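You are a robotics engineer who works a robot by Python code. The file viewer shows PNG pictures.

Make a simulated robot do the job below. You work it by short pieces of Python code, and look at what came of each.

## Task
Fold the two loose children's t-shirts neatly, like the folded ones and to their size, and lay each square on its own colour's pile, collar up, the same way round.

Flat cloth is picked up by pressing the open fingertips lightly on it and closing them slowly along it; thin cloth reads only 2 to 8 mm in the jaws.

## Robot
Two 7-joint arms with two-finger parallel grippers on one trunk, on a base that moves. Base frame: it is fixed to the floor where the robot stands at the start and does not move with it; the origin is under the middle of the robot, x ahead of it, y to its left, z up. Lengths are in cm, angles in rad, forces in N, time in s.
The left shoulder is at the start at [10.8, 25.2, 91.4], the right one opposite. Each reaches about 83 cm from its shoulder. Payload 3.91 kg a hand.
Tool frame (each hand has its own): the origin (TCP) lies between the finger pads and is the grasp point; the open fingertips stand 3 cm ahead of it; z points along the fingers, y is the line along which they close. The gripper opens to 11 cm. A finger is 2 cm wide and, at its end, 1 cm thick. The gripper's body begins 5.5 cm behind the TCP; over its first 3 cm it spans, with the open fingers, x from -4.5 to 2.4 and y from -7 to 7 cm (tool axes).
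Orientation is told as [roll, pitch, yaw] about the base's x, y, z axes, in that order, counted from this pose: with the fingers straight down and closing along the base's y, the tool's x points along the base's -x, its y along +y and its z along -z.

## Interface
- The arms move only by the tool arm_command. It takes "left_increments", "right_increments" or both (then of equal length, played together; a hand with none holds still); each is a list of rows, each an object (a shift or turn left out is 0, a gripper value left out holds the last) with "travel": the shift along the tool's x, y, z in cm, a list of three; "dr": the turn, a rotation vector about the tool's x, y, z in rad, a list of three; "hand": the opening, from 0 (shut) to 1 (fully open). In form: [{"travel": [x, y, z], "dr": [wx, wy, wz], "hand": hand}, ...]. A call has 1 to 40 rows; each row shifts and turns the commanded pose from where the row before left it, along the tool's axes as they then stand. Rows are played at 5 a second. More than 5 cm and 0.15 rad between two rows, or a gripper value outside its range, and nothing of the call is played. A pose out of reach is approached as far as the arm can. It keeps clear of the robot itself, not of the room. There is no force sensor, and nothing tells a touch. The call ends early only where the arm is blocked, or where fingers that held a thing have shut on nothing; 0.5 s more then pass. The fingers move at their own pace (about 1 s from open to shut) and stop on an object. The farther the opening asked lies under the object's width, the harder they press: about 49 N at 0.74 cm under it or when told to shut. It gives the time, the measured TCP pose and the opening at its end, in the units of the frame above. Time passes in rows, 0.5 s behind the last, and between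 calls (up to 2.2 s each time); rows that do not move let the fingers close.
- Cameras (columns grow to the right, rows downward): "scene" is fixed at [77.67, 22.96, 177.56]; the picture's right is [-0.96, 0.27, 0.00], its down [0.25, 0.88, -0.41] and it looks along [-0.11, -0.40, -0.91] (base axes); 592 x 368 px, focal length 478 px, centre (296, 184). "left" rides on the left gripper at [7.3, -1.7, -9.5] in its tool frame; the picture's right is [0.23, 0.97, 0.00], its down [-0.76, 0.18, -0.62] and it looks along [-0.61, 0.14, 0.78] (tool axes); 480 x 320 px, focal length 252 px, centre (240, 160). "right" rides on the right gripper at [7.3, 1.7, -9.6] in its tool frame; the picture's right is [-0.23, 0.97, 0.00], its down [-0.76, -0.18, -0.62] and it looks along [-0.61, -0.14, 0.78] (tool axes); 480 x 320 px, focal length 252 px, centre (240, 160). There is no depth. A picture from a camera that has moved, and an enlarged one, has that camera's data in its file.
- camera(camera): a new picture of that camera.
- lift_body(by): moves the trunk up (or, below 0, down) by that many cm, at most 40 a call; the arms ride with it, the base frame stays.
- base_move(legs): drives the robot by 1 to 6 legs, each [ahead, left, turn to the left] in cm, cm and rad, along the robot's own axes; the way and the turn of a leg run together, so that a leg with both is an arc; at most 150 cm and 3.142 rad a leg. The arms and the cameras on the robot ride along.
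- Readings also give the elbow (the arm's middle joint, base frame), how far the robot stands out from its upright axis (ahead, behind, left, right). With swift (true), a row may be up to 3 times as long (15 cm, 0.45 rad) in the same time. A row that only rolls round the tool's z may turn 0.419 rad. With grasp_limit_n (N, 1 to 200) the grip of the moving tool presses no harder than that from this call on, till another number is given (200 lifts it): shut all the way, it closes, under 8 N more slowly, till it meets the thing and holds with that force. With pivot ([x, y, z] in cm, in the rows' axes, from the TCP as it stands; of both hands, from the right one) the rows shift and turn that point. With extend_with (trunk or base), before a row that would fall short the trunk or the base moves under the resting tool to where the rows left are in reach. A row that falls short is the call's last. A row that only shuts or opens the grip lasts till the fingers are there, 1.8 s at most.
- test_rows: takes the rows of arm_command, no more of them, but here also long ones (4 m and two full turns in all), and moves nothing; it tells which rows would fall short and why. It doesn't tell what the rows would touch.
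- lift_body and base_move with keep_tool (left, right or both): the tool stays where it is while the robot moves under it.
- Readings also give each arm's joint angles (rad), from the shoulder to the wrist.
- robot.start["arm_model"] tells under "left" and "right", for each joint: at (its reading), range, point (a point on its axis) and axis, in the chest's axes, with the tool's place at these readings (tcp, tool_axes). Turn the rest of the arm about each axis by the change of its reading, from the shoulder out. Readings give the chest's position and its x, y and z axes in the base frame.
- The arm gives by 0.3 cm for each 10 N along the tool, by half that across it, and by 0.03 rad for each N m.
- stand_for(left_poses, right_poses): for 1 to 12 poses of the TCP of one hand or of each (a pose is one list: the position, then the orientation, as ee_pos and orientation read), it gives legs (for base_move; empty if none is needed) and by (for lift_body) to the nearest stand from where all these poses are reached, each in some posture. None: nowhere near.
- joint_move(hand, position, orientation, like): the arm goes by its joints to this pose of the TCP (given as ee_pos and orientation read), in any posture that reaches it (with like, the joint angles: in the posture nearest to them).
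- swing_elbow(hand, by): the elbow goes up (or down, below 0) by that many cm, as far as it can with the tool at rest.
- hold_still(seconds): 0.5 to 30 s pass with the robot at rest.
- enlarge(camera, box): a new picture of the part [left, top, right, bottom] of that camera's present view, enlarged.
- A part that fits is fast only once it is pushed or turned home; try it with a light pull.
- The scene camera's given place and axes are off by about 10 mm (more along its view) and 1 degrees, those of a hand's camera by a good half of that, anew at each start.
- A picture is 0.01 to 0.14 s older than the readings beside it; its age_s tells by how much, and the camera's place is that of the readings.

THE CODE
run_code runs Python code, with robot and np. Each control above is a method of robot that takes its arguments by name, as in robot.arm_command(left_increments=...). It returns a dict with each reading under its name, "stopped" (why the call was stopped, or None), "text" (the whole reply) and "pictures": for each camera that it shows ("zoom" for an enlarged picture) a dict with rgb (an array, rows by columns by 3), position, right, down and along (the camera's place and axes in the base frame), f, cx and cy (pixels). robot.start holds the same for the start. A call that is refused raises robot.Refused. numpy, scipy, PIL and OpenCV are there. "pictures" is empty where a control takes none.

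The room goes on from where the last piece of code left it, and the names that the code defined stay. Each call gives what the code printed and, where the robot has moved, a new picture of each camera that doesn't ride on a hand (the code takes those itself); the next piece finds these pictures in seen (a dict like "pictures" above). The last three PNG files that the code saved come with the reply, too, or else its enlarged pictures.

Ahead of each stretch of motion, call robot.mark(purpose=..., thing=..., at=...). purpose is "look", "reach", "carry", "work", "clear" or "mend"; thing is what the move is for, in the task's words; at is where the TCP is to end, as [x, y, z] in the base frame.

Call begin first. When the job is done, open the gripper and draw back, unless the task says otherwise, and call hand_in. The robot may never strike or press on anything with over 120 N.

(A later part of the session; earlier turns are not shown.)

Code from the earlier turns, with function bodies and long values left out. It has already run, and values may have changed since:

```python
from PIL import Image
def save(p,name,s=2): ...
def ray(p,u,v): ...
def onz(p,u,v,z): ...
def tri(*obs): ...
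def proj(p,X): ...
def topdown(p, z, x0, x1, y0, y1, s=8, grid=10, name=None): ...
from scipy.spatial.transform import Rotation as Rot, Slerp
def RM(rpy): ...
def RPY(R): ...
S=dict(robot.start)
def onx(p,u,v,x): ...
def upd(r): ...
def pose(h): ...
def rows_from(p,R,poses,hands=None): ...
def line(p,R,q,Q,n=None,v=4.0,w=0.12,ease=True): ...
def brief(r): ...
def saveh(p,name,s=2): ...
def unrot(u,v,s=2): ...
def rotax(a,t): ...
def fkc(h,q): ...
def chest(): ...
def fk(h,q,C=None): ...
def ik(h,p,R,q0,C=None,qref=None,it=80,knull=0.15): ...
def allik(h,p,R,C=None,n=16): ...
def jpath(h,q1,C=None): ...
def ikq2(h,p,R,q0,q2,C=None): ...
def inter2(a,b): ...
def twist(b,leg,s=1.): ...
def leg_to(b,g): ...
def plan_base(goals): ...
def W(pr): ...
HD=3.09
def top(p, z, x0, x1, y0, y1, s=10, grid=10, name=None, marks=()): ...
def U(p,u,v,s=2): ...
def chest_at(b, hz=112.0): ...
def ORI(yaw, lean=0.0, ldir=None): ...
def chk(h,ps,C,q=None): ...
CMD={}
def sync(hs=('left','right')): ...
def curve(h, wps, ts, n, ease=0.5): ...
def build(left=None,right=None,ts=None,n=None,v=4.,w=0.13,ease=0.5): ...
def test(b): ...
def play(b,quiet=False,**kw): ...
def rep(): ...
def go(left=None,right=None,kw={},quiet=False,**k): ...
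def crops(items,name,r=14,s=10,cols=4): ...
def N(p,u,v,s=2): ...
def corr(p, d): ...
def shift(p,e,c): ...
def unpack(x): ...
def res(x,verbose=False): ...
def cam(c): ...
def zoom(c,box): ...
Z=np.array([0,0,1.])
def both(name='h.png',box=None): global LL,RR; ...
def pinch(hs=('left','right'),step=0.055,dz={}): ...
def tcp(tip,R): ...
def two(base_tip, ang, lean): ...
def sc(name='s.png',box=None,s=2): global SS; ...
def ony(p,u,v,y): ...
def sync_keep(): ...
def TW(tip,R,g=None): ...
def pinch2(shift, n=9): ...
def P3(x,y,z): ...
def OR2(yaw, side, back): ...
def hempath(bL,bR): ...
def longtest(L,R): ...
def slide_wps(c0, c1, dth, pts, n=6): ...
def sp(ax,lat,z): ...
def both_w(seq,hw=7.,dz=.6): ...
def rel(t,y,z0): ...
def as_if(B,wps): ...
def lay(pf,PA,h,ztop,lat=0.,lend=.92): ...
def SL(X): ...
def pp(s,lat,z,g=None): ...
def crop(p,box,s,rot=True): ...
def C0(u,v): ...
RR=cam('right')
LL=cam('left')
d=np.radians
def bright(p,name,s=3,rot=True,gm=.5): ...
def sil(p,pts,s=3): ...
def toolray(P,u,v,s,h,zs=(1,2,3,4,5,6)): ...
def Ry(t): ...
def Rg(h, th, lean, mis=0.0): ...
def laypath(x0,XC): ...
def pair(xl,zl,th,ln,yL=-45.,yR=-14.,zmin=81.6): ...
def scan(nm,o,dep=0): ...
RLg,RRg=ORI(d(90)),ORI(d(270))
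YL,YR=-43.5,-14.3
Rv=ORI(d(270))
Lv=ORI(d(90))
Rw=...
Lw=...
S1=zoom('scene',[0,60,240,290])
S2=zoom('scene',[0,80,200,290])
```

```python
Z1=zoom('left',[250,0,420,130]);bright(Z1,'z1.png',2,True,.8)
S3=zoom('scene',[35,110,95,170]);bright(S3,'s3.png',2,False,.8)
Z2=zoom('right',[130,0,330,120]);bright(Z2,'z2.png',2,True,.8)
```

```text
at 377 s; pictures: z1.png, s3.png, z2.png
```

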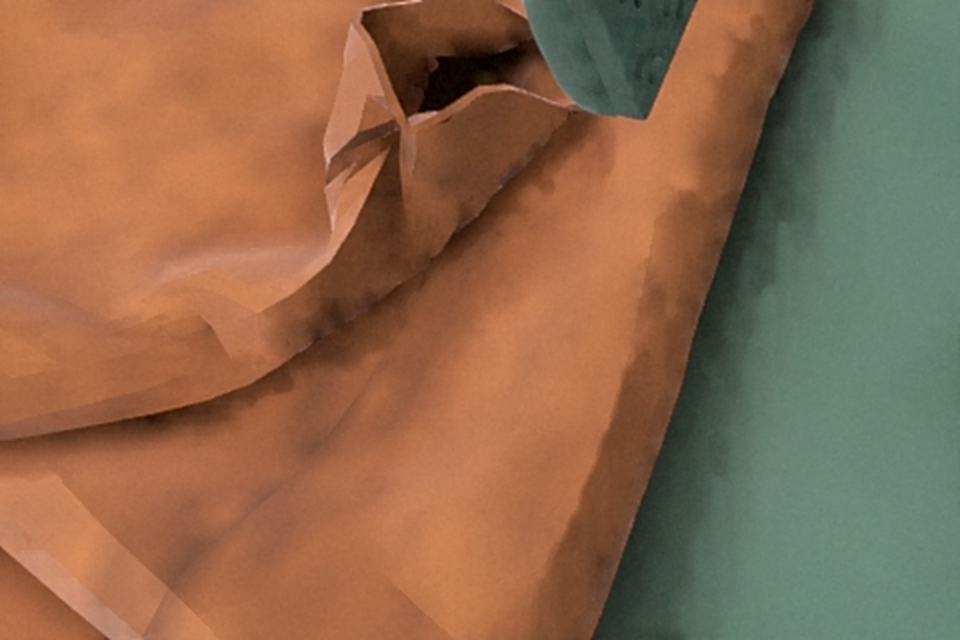

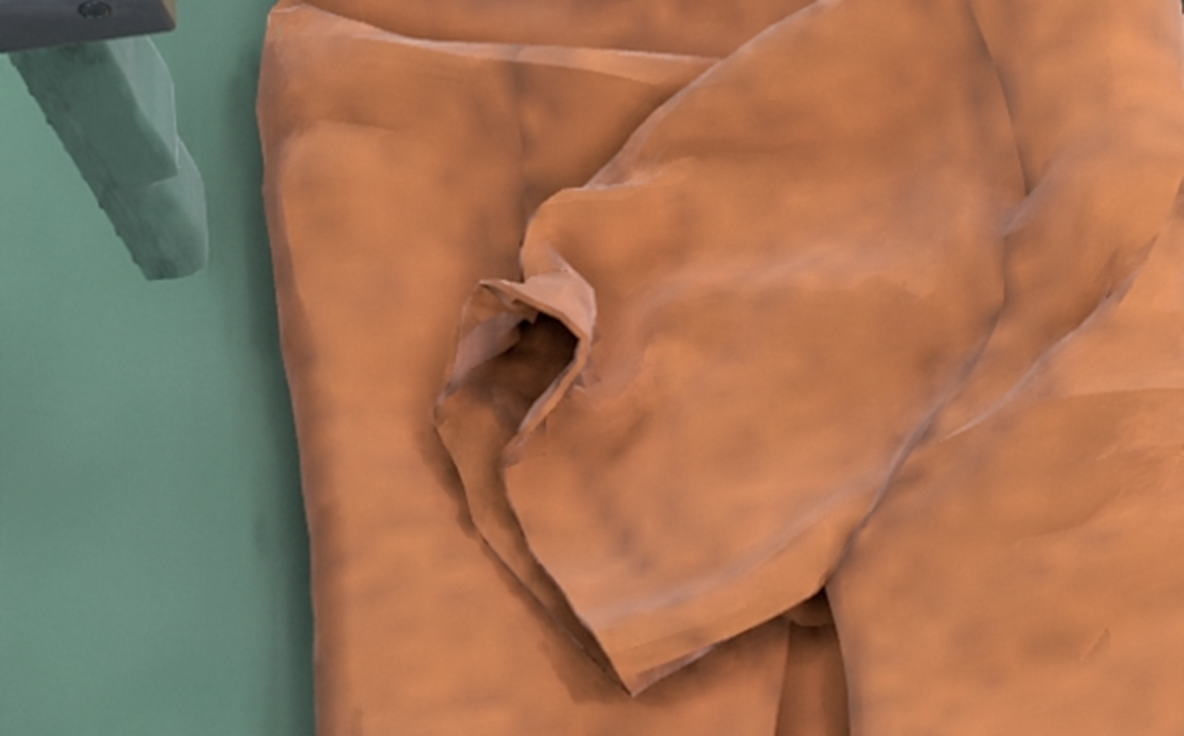

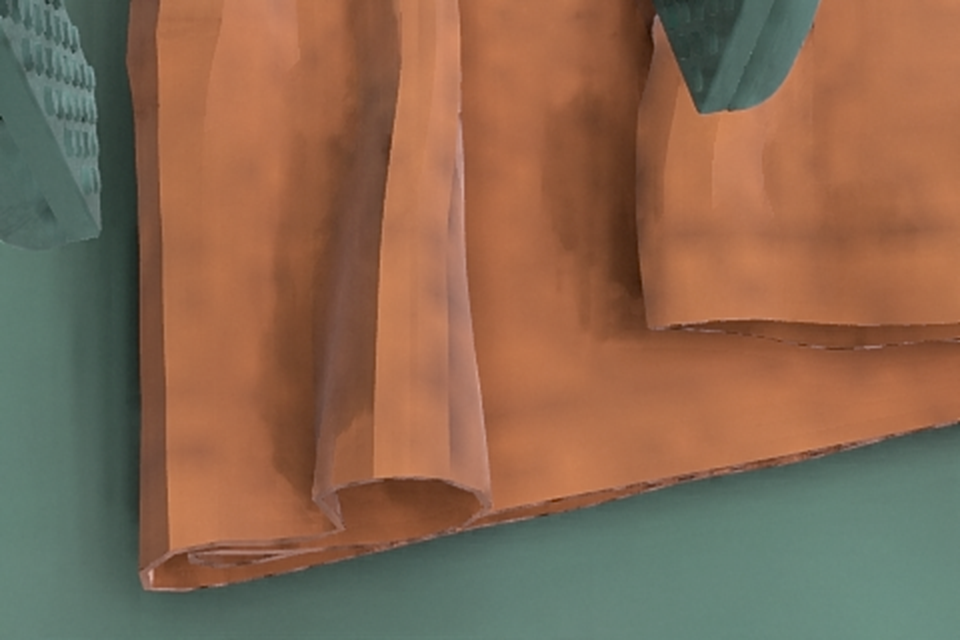

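```python
S1=zoom('scene',[0,60,240,290])
SE=cam('scene')
E=[onz(SE,u,v,80) for u,v in[(15.6,60),(14.6,130),(13,200),(12.3,290)]];print(np.round(E,1))
yl0,yr0=d(170),d(290)
Lw=[TW(P3(110.5,-44.8,85.5),ORI(d(125)),.05),TW(P3(112,-44.2,80.9),ORI(d(135)),0.),TW(P3(110.5,-44.8,83.6),ORI(d(150))),TW(P3(107.8,-45.3,83.2),ORI(yl0)),TW(P3(107.8,-45.3,80.4),ORI(yl0))]
Rw=[TW(P3(115.6,-14,84.2),ORI(d(275)),.05),TW(P3(113.6,-14,81.7),ORI(d(278)),0.),TW(P3(111.6,-14.2,81.5),ORI(d(282))),TW(P3(112,-17,82.8),ORI(yr0)),TW(P3(112.4,-17.3,80.75),ORI(yr0))]
c0=P3(108.3,-32.6,0);c1=P3(104.9,-33,0);DT=d(-92)
sw=slide_wps(c0,c1,DT,{'left':(Lw[-1][0],yl0),'right':(Rw[-1][0],yr0)})
print(sw['left'][-1][0],sw['right'][-1][0])
longtest(Lw+sw['left'],Rw+sw['right'])
EA=d(177)
def edgegrip(x,y,z,ln,sep=12.4):
    n=P3(-np.sin(EA),np.cos(EA),0)
    return TW(P3(x,y,z)+n*sep/2,ORI(EA-np.pi/2,ln,EA)),TW(P3(x,y,z)-n*sep/2,ORI(EA+np.pi/2,ln,EA))
for ln in(1.0,1.2,1.4):
  for bx in(160,166,172,178):
    a=edgegrip(126,-33,92,.6,20);g=edgegrip(123.4,-33,81,ln)
    print(ln,bx,end=' ');longtest(as_if([bx,-33,HD],[a[0],g[0]]),as_if([bx,-33,HD],[a[1],g[1]]))
```

```text
[[120.6 -69.8  80. ]
 [122.  -49.5  80. ]
 [123.3 -31.9  80. ]
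 [124.6 -12.2  80. ]]
[ 92.22518625 -32.05708098  83.4       ] [120.04759172 -37.63146469  83.75      ]
every row is in reach
1.0 160 left hand would fall short: row 1, 2 (row 1: joint 4 at its end (1 is at the shoulder); short by 4.2 cm and 0.541 rad; another posture of the arm reaches the last pose; with extend_with the robot looks for a place from which the rows are in reach)
right hand would fall short: row 1, 2 (row 1: joint 4 at its end (1 is at the shoulder); short by 2.4 cm and 0.209 rad; another posture of the arm reaches the last pose; with extend_with the robot looks for a place from which the rows are in reach)
1.0 166 left hand would fall short: row 1, 2 (row 1: joint 4 at its end (1 is at the shoulder); short by 2.8 cm and 0.244 rad; another posture of the arm reaches the last pose; with extend_with the robot looks for a place from which the rows are in reach)
1.0 172 every row is in reach
1.0 178 every row is in reach
1.2 160 left hand would fall short: row 1, 2 (row 1: joint 4 at its end (1 is at the shoulder); short by 4.2 cm and 0.541 rad; another posture of the arm reaches the last pose; with extend_with the robot looks for a place from which the rows are in reach)
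right hand would fall short: row 1, 2 (row 1: joint 4 at its end (1 is at the shoulder); short by 2.4 cm and 0.209 rad; another posture of the arm reaches the last pose; with extend_with the robot looks for a place from which the rows are in reach)
1.2 166 left hand would fall short: row 1, 2 (row 1: joint 4 at its end (1 is at the shoulder); short by 2.8 cm and 0.244 rad; another posture of the arm reaches the last pose; with extend_with the robot looks for a place from which the rows are in reach)
1.2 172 every row is in reach
1.2 178 every row is in reach
1.4 160 left hand would fall short: row 1, 2 (row 1: joint 4 at its end (1 is at the shoulder); short by 4.2 cm and 0.541 rad; another posture of the arm reaches the last pose; with extend_with the robot looks for a place from which the rows are in reach)
right hand would fall short: row 1, 2 (row 1: joint 4 at its end (1 is at the shoulder); short by 2.4 cm and 0.209 rad; another posture of the arm reaches the last pose; with extend_with the robot looks for a place from which the rows are in reach)
1.4 166 left hand would fall short: row 1, 2 (row 1: joint 4 at its end (1 is at the shoulder); short by 2.8 cm and 0.244 rad; another posture of the arm reaches the last pose; with extend_with the robot looks for a place from which the rows are in reach)
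right hand would fall short: row 2 (row 2: the arm would meet the robot's body; short by 1.7 cm and 0.105 rad; another posture of the arm reaches the last pose; with extend_with the robot looks for a place from which the rows are in reach)
1.4 172 every row is in reach
1.4 178 every row is in reach
at 377 s; pictures: scene, 575_zoom.png
```

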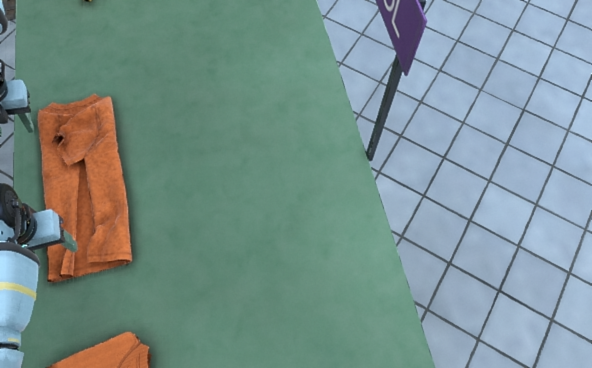

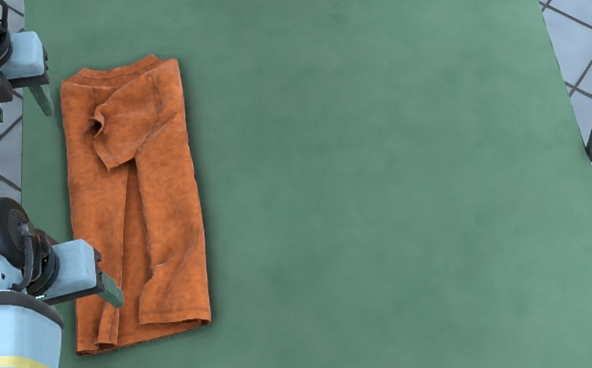

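```python
robot.mark(purpose='work',thing='orange t-shirt',at=[float(a) for a in Lw[-1][0]])
go(Lw,Rw,ts=[.3,.5,.66,.83,1],n=20,ease=.1)
both('h.png',[60,0,420,240])
S2=zoom('scene',[0,80,200,290]);save(S2,'s2.png',2)
```

```text
20 rows: every row is in reach
left [107.82 -45.33  83.54] off [ 0.02 -0.03  0.14] rot [ 0.     0.002 -0.003] w 0.0 q [ 2.16  0.81 -1.96  2.15  1.44 -1.27  1.22]
right [112.4  -17.35  83.95] off [ 0.   -0.05  0.2 ] rot [-0.001  0.004 -0.001] w 0.0 q [ 1.93  0.52 -1.69  2.14  1.36 -1.48 -0.34]
t 381.0 chest [144.76, -27.49, 112.14]
at 381 s; pictures: scene, h.png, s2.png
```

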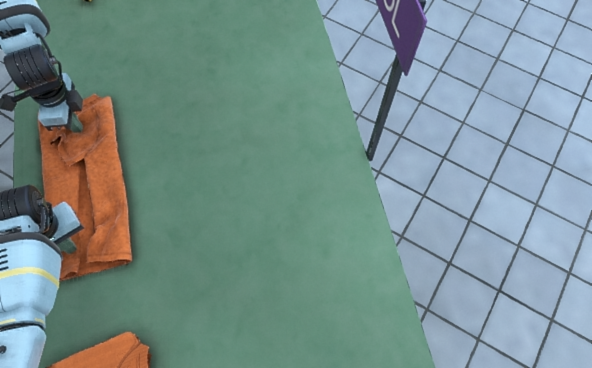

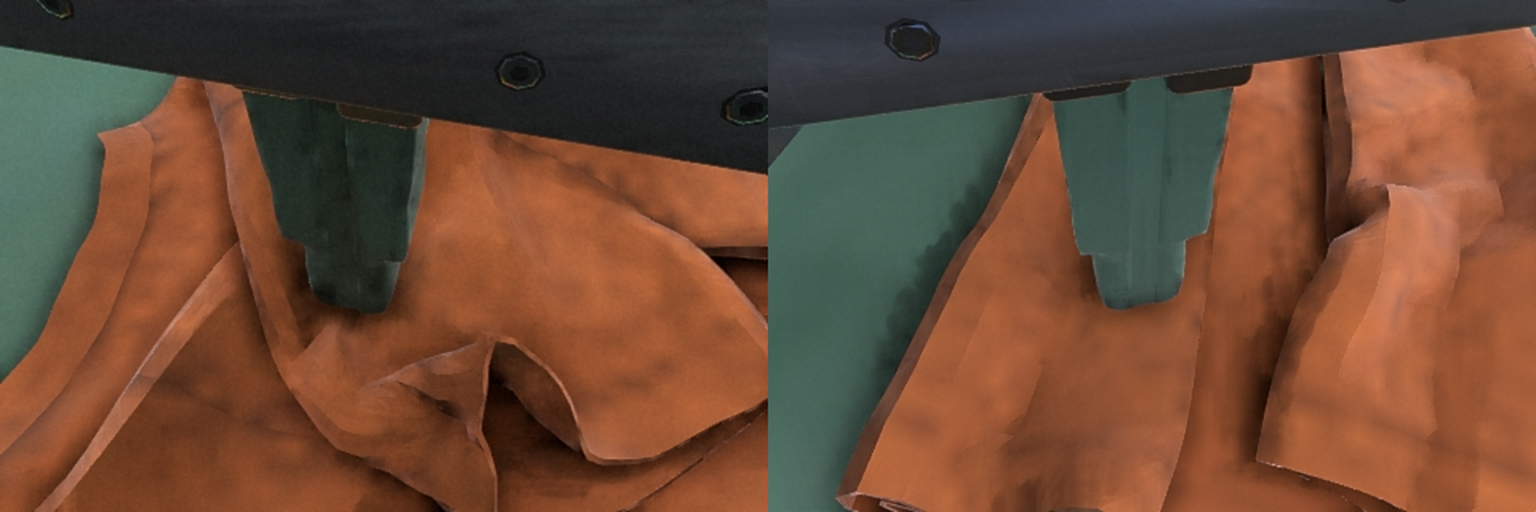

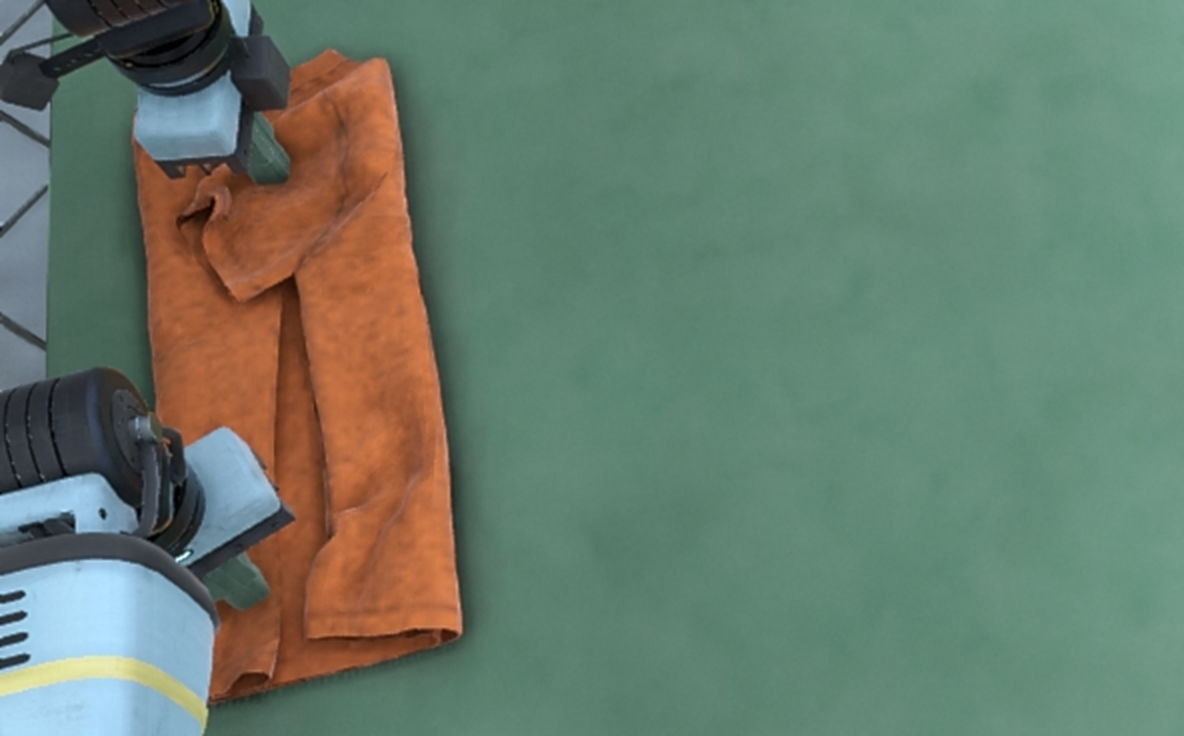

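```python
c0=P3(108.3,-32.6,0);c1=P3(105.3,-33,0);DT=d(-93)
pts={'left':(CMD['left'][0]-.1*Z,yl0),'right':(CMD['right'][0]-.08*Z,yr0)};sw={h:[] for h in pts}
for s in np.linspace(0,1,9)[1:]:
    Rz=Rot.from_euler('z',DT*s).as_matrix();c=c0+(c1-c0)*s-P3(2.2,0,0)*np.sin(np.pi*s)
    for h,(p,y) in pts.items(): sw[h].append((c+Rz@(p-c0),ORI(y+DT*s)))
robot.mark(purpose='work',thing='orange t-shirt',at=[float(a) for a in sw['right'][-1][0]])
go(sw['left'],sw['right'],v=2.,w=.1)
both('h.png')
S1=zoom('scene',[0,60,240,290]);top(S1,80.8,75,135,-65,-5,16,5,'t.png')
```

```text
21 rows: every row is in reach
left [ 92.57 -31.91  83.6 ] off [-0.07 -0.07  0.3 ] rot [-0.001  0.003  0.   ] w 0.0 q [ 2.08  0.27 -1.84  1.34  1.64 -1.31 -0.69]
right [120.46 -37.93  83.91] off [ 0.1  -0.03  0.24] rot [0.004 0.003 0.004] w 0.0 q [ 1.73 -0.13 -1.58  1.83  1.25 -1.7   1.6 ]
t 385.7 chest [144.76, -27.47, 112.08]
at 386 s; pictures: scene, h.png, t.png
```

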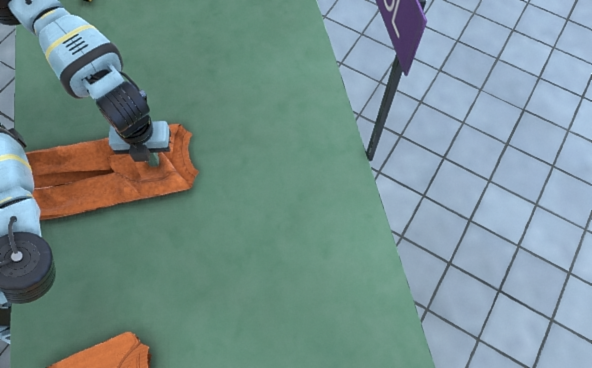

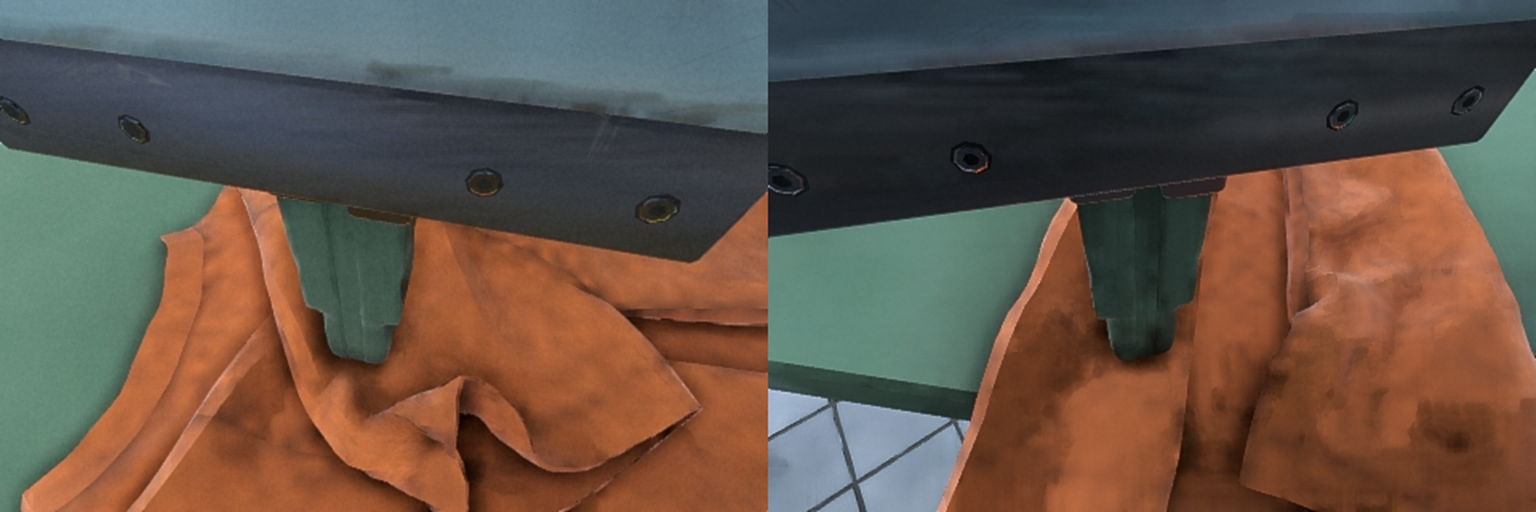

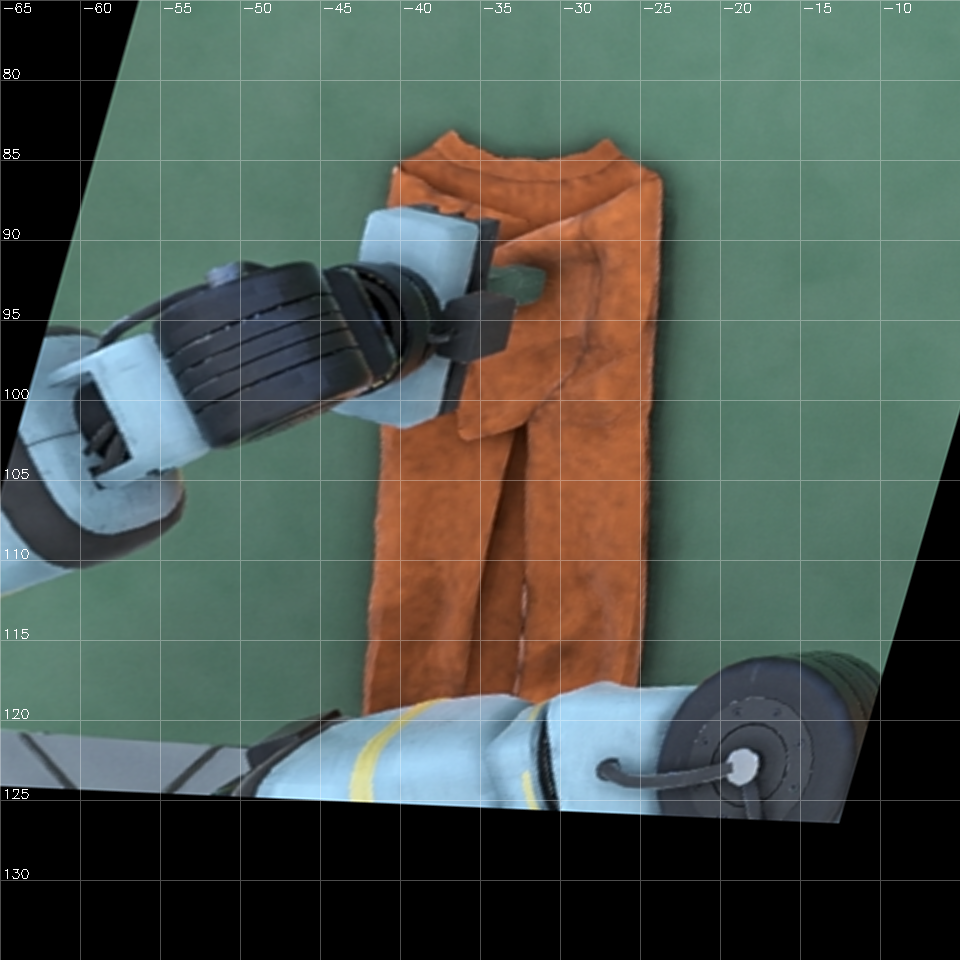

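```python
cr=onz(*U(LL,468,385,1.6),82.7);print('crest',cr)
EA=d(176)
robot.mark(purpose='work',thing='orange t-shirt sleeve',at=[float(cr[0]-.8),float(cr[1]-.6),83.3])
Lv=ORI(d(80))
go([TW(P3(92.8,-32.1,84.3),Lv),TW(P3(cr[0]+.3,cr[1]+.3,84.3),Lv),TW(P3(cr[0]-.6,cr[1]-.5,81.2),Lv),TW(P3(cr[0]-.7,cr[1]-.6,80.25),Lv),TW(P3(cr[0]-.7,cr[1]-.6,80.25),Lv)],None,ts=[.22,.42,.66,.85,1],n=10,ease=.1)
b=np.array(S['robot x, y, heading']);BG=[173,-35.5,d(176)]
a=as_if(BG,list(edgegrip(131,-34.8,91,1.0,16)))
Lw=[TW(P3(95,-36.5,87),ORI(d(82),.1,np.pi),.1),a[0][:2]+(.5,)];Rw=[TW(P3(118,-35,88),ORI(d(215),.05,np.pi),.1),a[1][:2]+(.5,)]
robot.mark(purpose='reach',thing='orange t-shirt hem',at=[126,-35,81])
if go(Lw,Rw,v=3.5,w=.14):
    r=upd(robot.base_move(legs=[leg_to(b,BG)]));print(r['stopped']);sync();rep();print(S['robot x, y, heading'])
both('h.png')
S1=zoom('scene',[0,80,240,260]);top(S1,80.8,75,135,-65,-5,16,5,'t.png')
```

```text
crest [ 95.4237739  -34.52892911  82.7       ]
10 rows: every row is in reach
left [ 94.72 -35.09  83.65] off [-0.    0.04  0.4 ] rot [-0.002 -0.002 -0.004] w 0.0 q [ 2.09  0.39 -1.86  1.5   1.61 -1.3  -0.59]
right [120.47 -37.95  83.91] off [ 0.11 -0.05  0.24] rot [0.003 0.004 0.004] w 0.0 q [ 1.73 -0.13 -1.58  1.83  1.24 -1.7   1.6 ]
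t 387.7 chest [144.77, -27.46, 112.1]
15 rows: left hand would fall short: row 14, 15 (row 14: joint 4 at its end (1 is at the shoulder); short by 1.2 cm and 0.052 rad; no clear posture reaches the last pose from here; it does with the base -7.1 cm ahead and 7.1 to the left and the trunk moved by -15.0; with extend_with the robot looks for a place from which the rows are in reach)
at 388 s; pictures: scene, h.png, t.png
```

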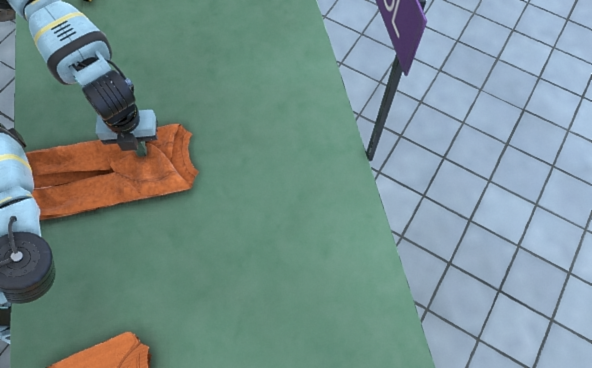

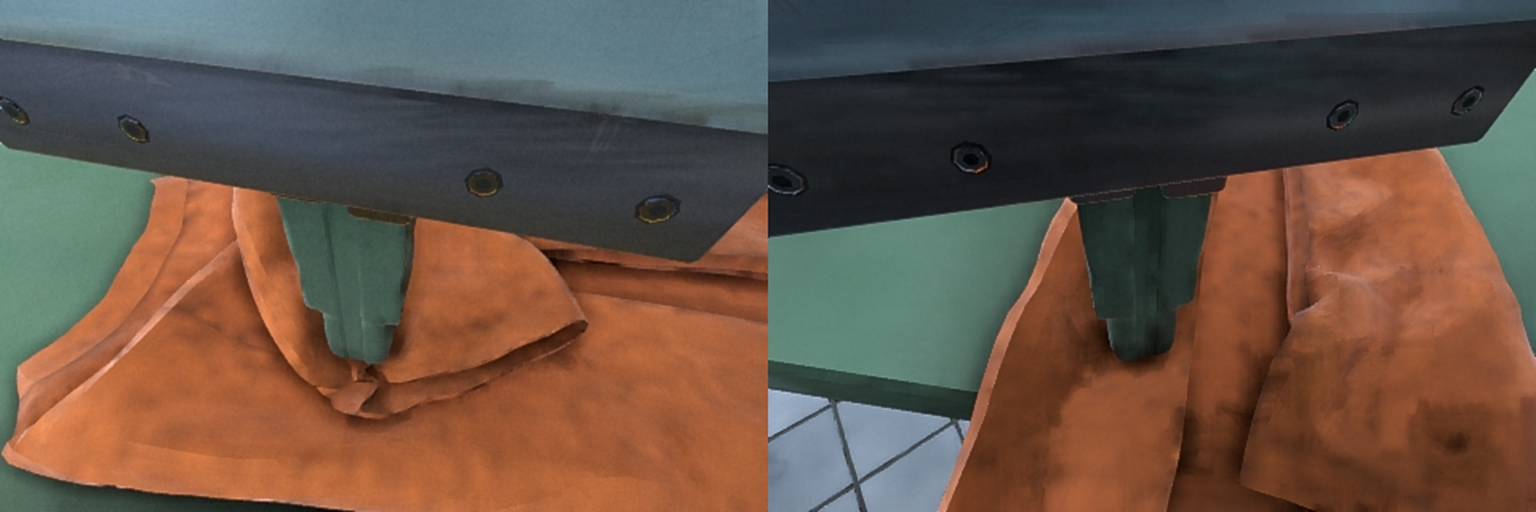

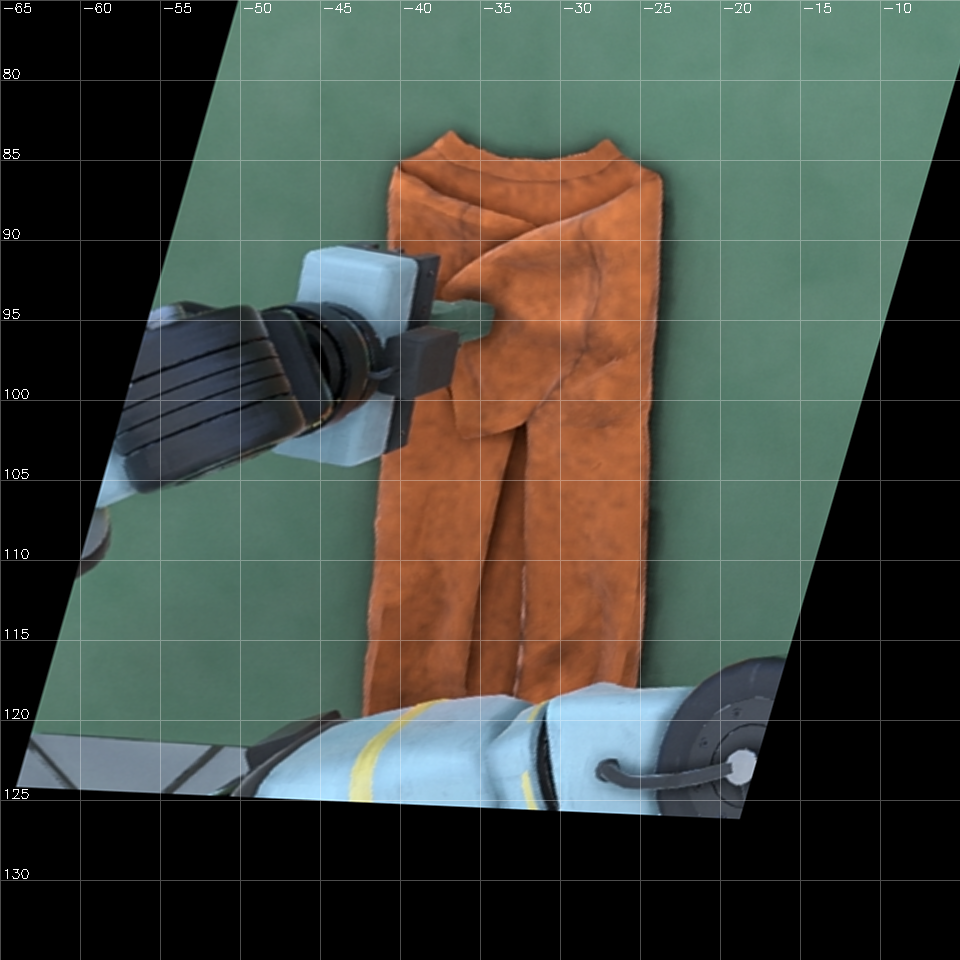

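```python
EA=d(177)
BG=[176,-36.8,EA];BF=[148,-35.3,EA]
def cl(x): return -32.1-.05*(x-86)
pre=as_if(BG,list(edgegrip(128.5,cl(128.5),89,1.1,15)))
lift=[TW(P3(95,-36.5,87),ORI(d(82),.1,np.pi),.1),TW(P3(118,-35,88),ORI(d(215),.05,np.pi),.1)]
seq=[lift,pre]+[as_if(BG,list(edgegrip(x,cl(x),z,ln,12))) for x,z,ln in[(127.5,81.5,1.3),(123.5,80.8,1.3),(122.5,85,.8),(119,90,.1)]]+[as_if(BF,list(edgegrip(x,cl(x),z,ln,12))) for x,z,ln in[(89,86,-.15),(88,83,-.3),(82,83,-.1)]]
longtest([a[0] for a in seq],[a[1] for a in seq])
```

```text
left hand would fall short: row 9 (row 9: the arm is stretched; short by 1.0 cm and 0.035 rad; the last pose is in reach with the trunk moved by -5.0 cm; with extend_with the robot looks for a place from which the rows are in reach)
right hand would fall short: row 9 (row 9: the arm is stretched; short by 1.1 cm and 0.035 rad; the last pose is in reach with the trunk moved by -5.0 cm; with extend_with the robot looks for a place from which the rows are in reach)
at 388 s; pictures: scene
```

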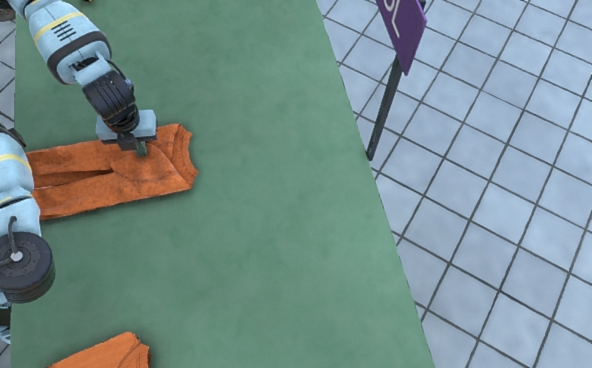

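```python
b=np.array(S['robot x, y, heading'])
robot.mark(purpose='reach',thing='orange t-shirt hem',at=[126.5,-34.2,81.5])
if go([lift[0],pre[0][:2]+(.5,)],[lift[1],pre[1][:2]+(.5,)],v=3.5,w=.14):
    r=upd(robot.base_move(legs=[leg_to(b,BG)]));print(r['stopped']);sync();rep();print(S['robot x, y, heading'])
both('h.png')
S1=zoom('scene',[0,80,240,260]);top(S1,80.8,75,135,-65,-5,16,5,'t.png')
```

```text
16 rows: every row is in reach
left [104.45 -33.19  90.39] off [-0.02 -0.07  0.03] rot [ 0.002 -0.001 -0.002] w 5.45 q [ 2.15  0.33 -2.09  2.36  0.32 -1.79  0.59]
right [105.33 -18.13  90.43] off [0.09 0.01 0.07] rot [-0.002  0.006  0.004] w 5.6 q [ 2.38  0.15 -2.3   2.36  0.46 -1.69  0.88]
t 391.5 chest [144.69, -27.53, 111.94]
None
left [130.46 -41.66  90.42] off [0. 0. 0.] rot [0. 0. 0.] w 5.45 q [ 2.15  0.33 -2.09  2.36  0.32 -1.79  0.59]
right [131.42 -26.65  90.38] off [0. 0. 0.] rot [0. 0. 0.] w 5.6 q [ 2.38  0.15 -2.3   2.36  0.46 -1.69  0.88]
t 393.8 chest [170.74, -36.22, 111.95]
[175.81, -36.4, 3.089]
at 394 s; pictures: scene, h.png, t.png
```

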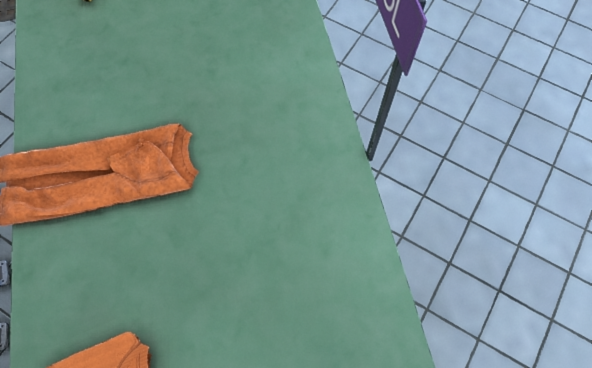

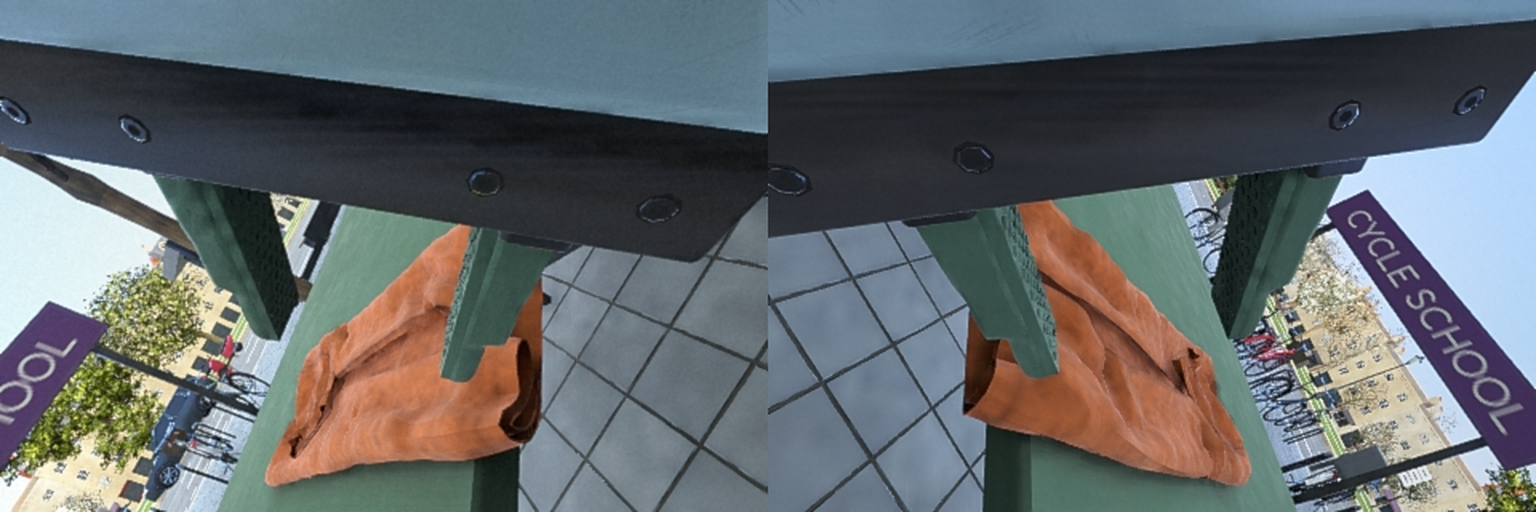

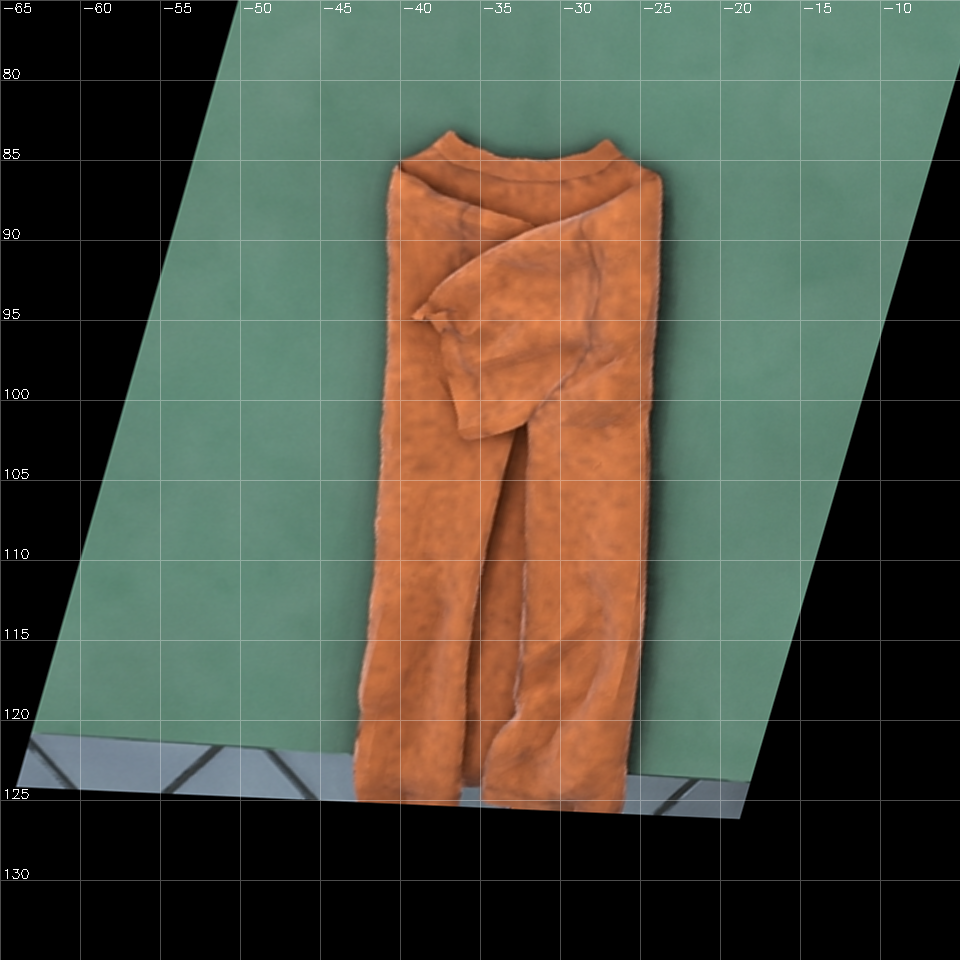

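```python
ZL=zoom('left',[90,0,270,130]);ZR=zoom('right',[230,10,410,140])
def up(p,name,k,s=3):
    im=Image.fromarray((np.clip(p['rgb']/255.,0,1)**.8*255).astype(np.uint8)).rotate(180);im.resize((im.width*s,im.height*s),Image.LANCZOS).save(name)
up(ZL,'zl.png',0);up(ZR,'zr.png',0)
print(ZL['position'],ZR['position'])
```

```text
[139.51483578 -48.5116003   92.8826562 ] [140.68345147 -20.53911437  93.251902  ]
at 394 s; pictures: zl.png, zr.png
```

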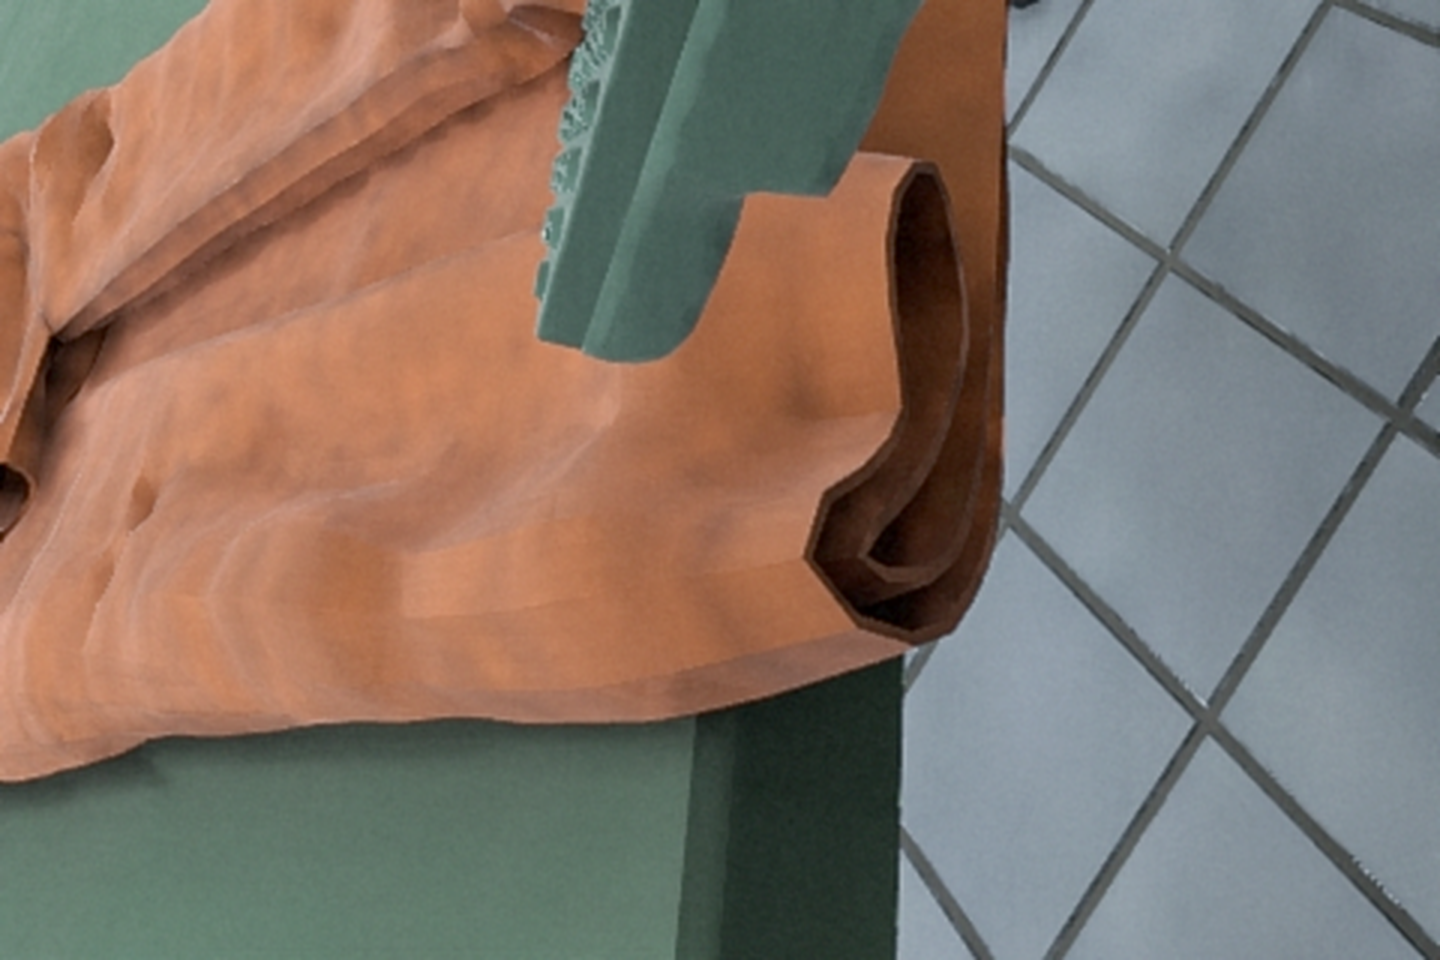

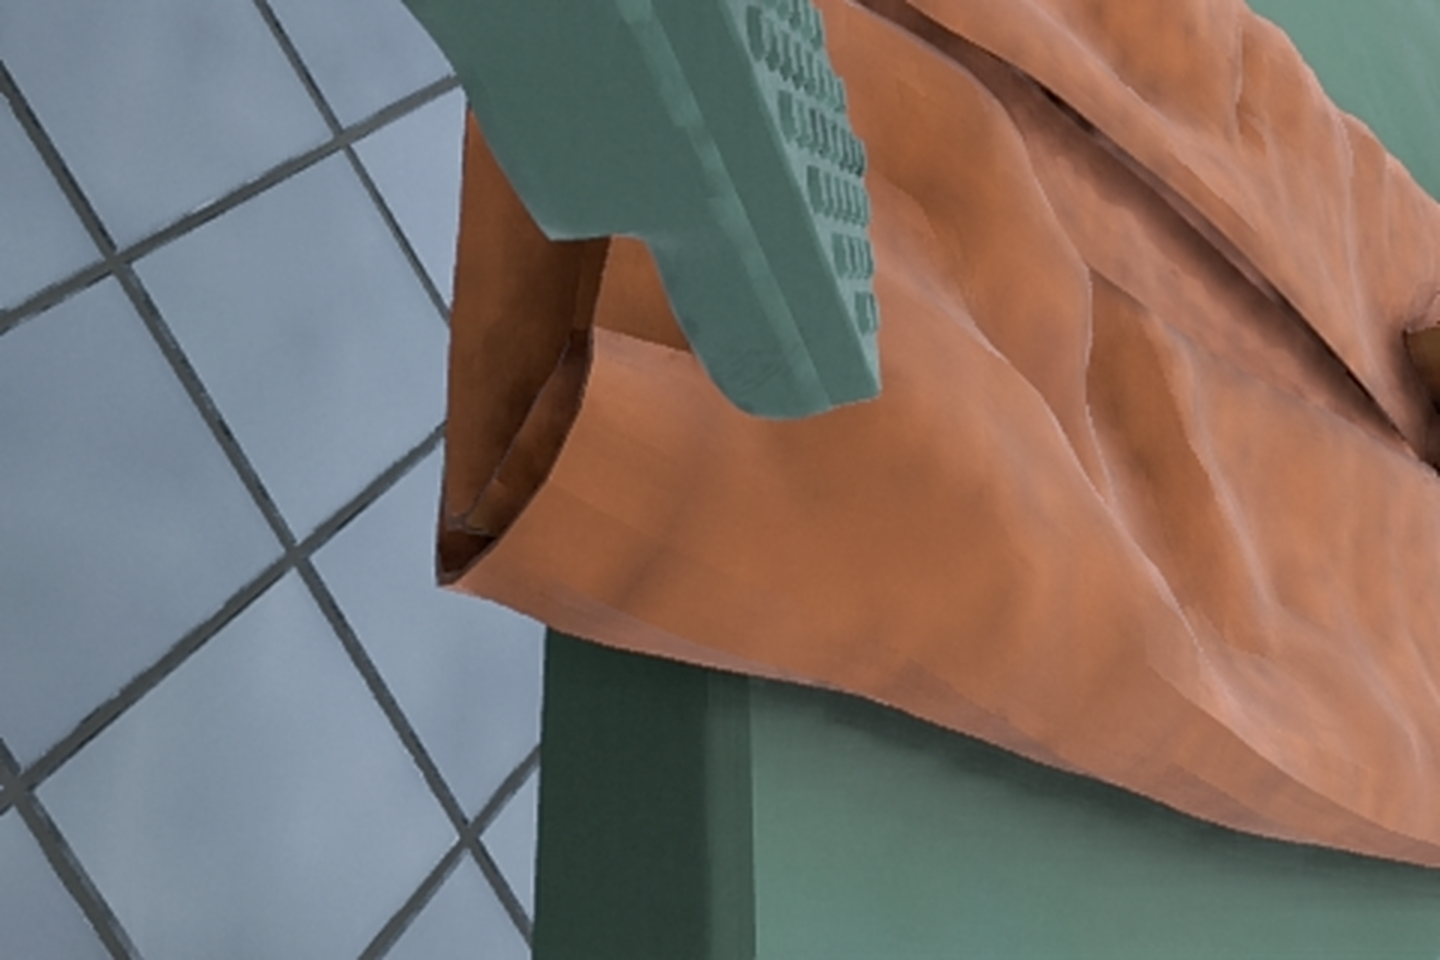

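```python
print('L edge top',onz(*U(ZL,695,730,3),80),onz(*U(ZL,678,950,3),80),'chamfer',onz(*U(ZL,735,730,3),79.7))
print('R edge top',onz(*U(ZR,750,690,3),80),onz(*U(ZR,755,950,3),80),'chamfer',onz(*U(ZR,708,690,3),79.7))
print('L bottom',onx(*U(ZL,901,730,3),122.4),'R bottom',onx(*U(ZR,545,690,3),123.7))
for y in(-42.9,-42.4): print('L corner',y,ony(*U(ZL,925,640,3),y),ony(*U(ZL,806,555,3),y+.8),ony(*U(ZL,1000,520,3),y+1.5))
for y in(-26.3,-26.8): print('R corner',y,ony(*U(ZR,440,582,3),y),ony(*U(ZR,592,350,3),y-7.5))
for z in(79,79.5,80): print(z,onz(*U(ZL,1005,300,3),z),onz(*U(ZL,1006,20,3),z),onz(*U(ZR,450,330,3),z),onz(*U(ZR,467,110,3),z))
print('flapB end',tri(U(ZL,925,160,3),U(RR,1000-768,343,1.6)))
```

```text
L edge top [122.07348606 -42.11084242  80.        ] [121.96931061 -44.14949756  80.        ] chamfer [122.35647758 -42.05994548  79.7       ]
R edge top [123.30496926 -26.27069401  80.        ] [123.4986078  -23.79771568  80.        ] chamfer [123.60745097 -26.3386872   79.7       ]
L bottom [122.4        -41.39667047  77.4978912 ] R bottom [123.7        -26.98976705  77.61446126]
L corner -42.9 [127.8 -42.9  82.1] [126.7 -42.1  82.4] [127.4 -41.4  80.8]
L corner -42.4 [126.8 -42.4  81.1] [125.7 -41.6  81.6] [126.5 -40.9  80. ]
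R corner -26.3 [128.7 -26.3  81.1] [118.5 -33.8  73.8]
R corner -26.8 [127.6 -26.8  80.1] [117.6 -34.3  73.1]
79 [125.79128973 -37.99729635  79.        ] [126.08340682 -34.45982795  79.        ] [126.5317614  -29.94213578  79.        ] [126.3561735  -32.69407189  79.        ]
79.5 [126.2855592  -38.37598123  79.5       ] [126.56715534 -34.96591886  79.5       ] [127.02824566 -29.61224924  79.5       ] [126.85881792 -32.26763907  79.5       ]
80 [126.77982866 -38.75466611  80.        ] [127.05090387 -35.47200978  80.        ] [127.52472992 -29.2823627   80.        ] [127.36146234 -31.84120625  80.        ]
flapB end (array([121.65, -33.33,  76.55]), [0.27, 0.27])
at 394 s; pictures: none, as the robot has not moved
```

```python
RL=ORI(EA-np.pi/2,1.3,EA);RRr=ORI(EA+np.pi/2,1.3,EA);bk=P3(-np.cos(EA),-np.sin(EA),0)
GL,GRt=P3(123.15,-40.3,80.5),P3(124.1,-28.7,81.1)
Lw=[TW(GL+6*bk+3*Z+P3(0,-.5,0),RL),TW(GL+5*bk+.4*Z,RL),TW(GL,RL)];Rw=[TW(GRt+6*bk+3*Z+P3(0,.5,0),RRr),TW(GRt+5*bk+.4*Z,RRr),TW(GRt,RRr)]
robot.mark(purpose='reach',thing='orange t-shirt hem',at=[float(a) for a in Lw[-1][0]])
go(Lw,Rw,v=2.2)
both('h.png',[90,0,390,200])
```

```text
8 rows: every row is in reach
left [126.02 -40.46  81.28] off [-0.02 -0.01 -0.02] rot [ 0.     0.002 -0.003] w 5.45 q [ 1.86  0.29 -2.19  2.02 -0.13 -1.76  0.58]
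right [126.96 -28.82  81.83] off [-0.03  0.03 -0.07] rot [ 0.001 -0.002 -0.004] w 5.6 q [ 2.1   0.03 -2.44  2.01  0.17 -1.76  0.91]
t 395.9 chest [170.72, -36.22, 111.92]
at 396 s; pictures: scene, h.png
```

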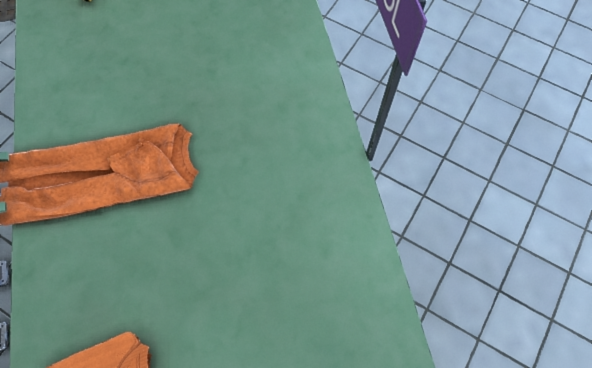

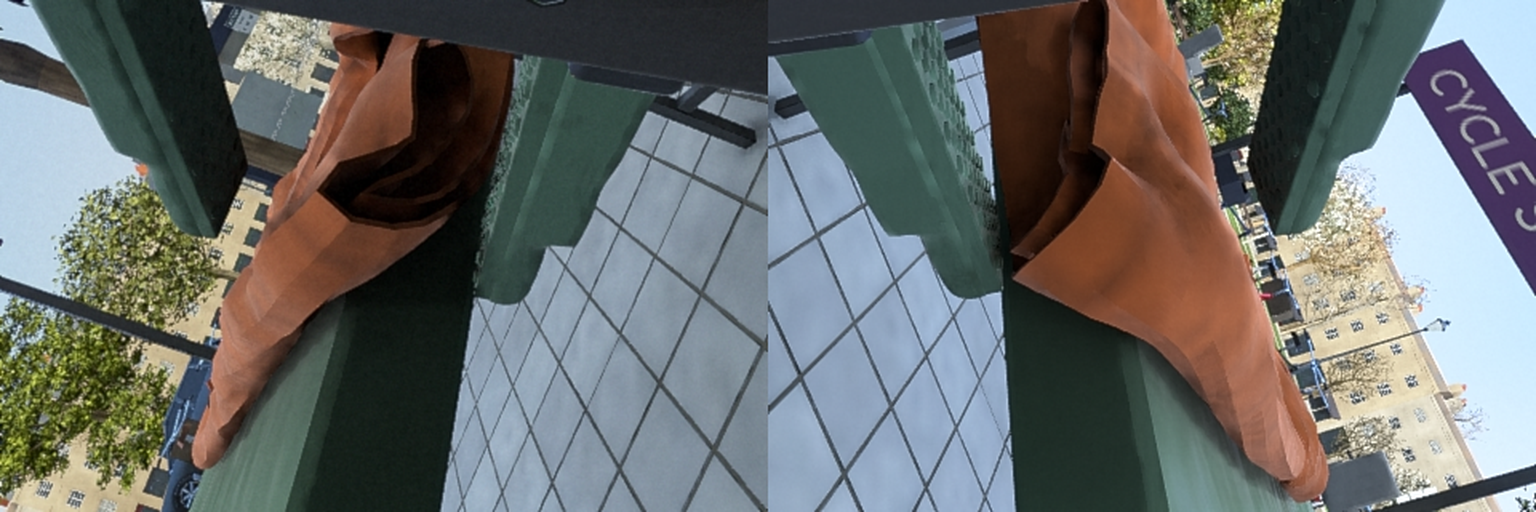

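```python
pinch2({'left':P3(0,0,0),'right':P3(0,0,-.2)},n=6)
both('h.png',[90,0,390,200])
S1=zoom('scene',[0,80,240,260]);top(S1,80.8,75,135,-65,-5,16,5,'t.png')
```

```text
left [125.98 -40.48  81.33] off [-0.06 -0.03  0.03] rot [ 0.     0.004 -0.003] w 0.4 q [ 1.86  0.29 -2.2   2.02 -0.13 -1.75  0.58]
right [126.96 -28.83  81.76] off [-0.03  0.02  0.06] rot [-0.    -0.002 -0.004] w 0.74 q [ 1.99  0.13 -2.32  2.    0.04 -1.78  0.75]
t 404.2 chest [170.72, -36.22, 111.95]
at 404 s; pictures: scene, h.png, t.png
```

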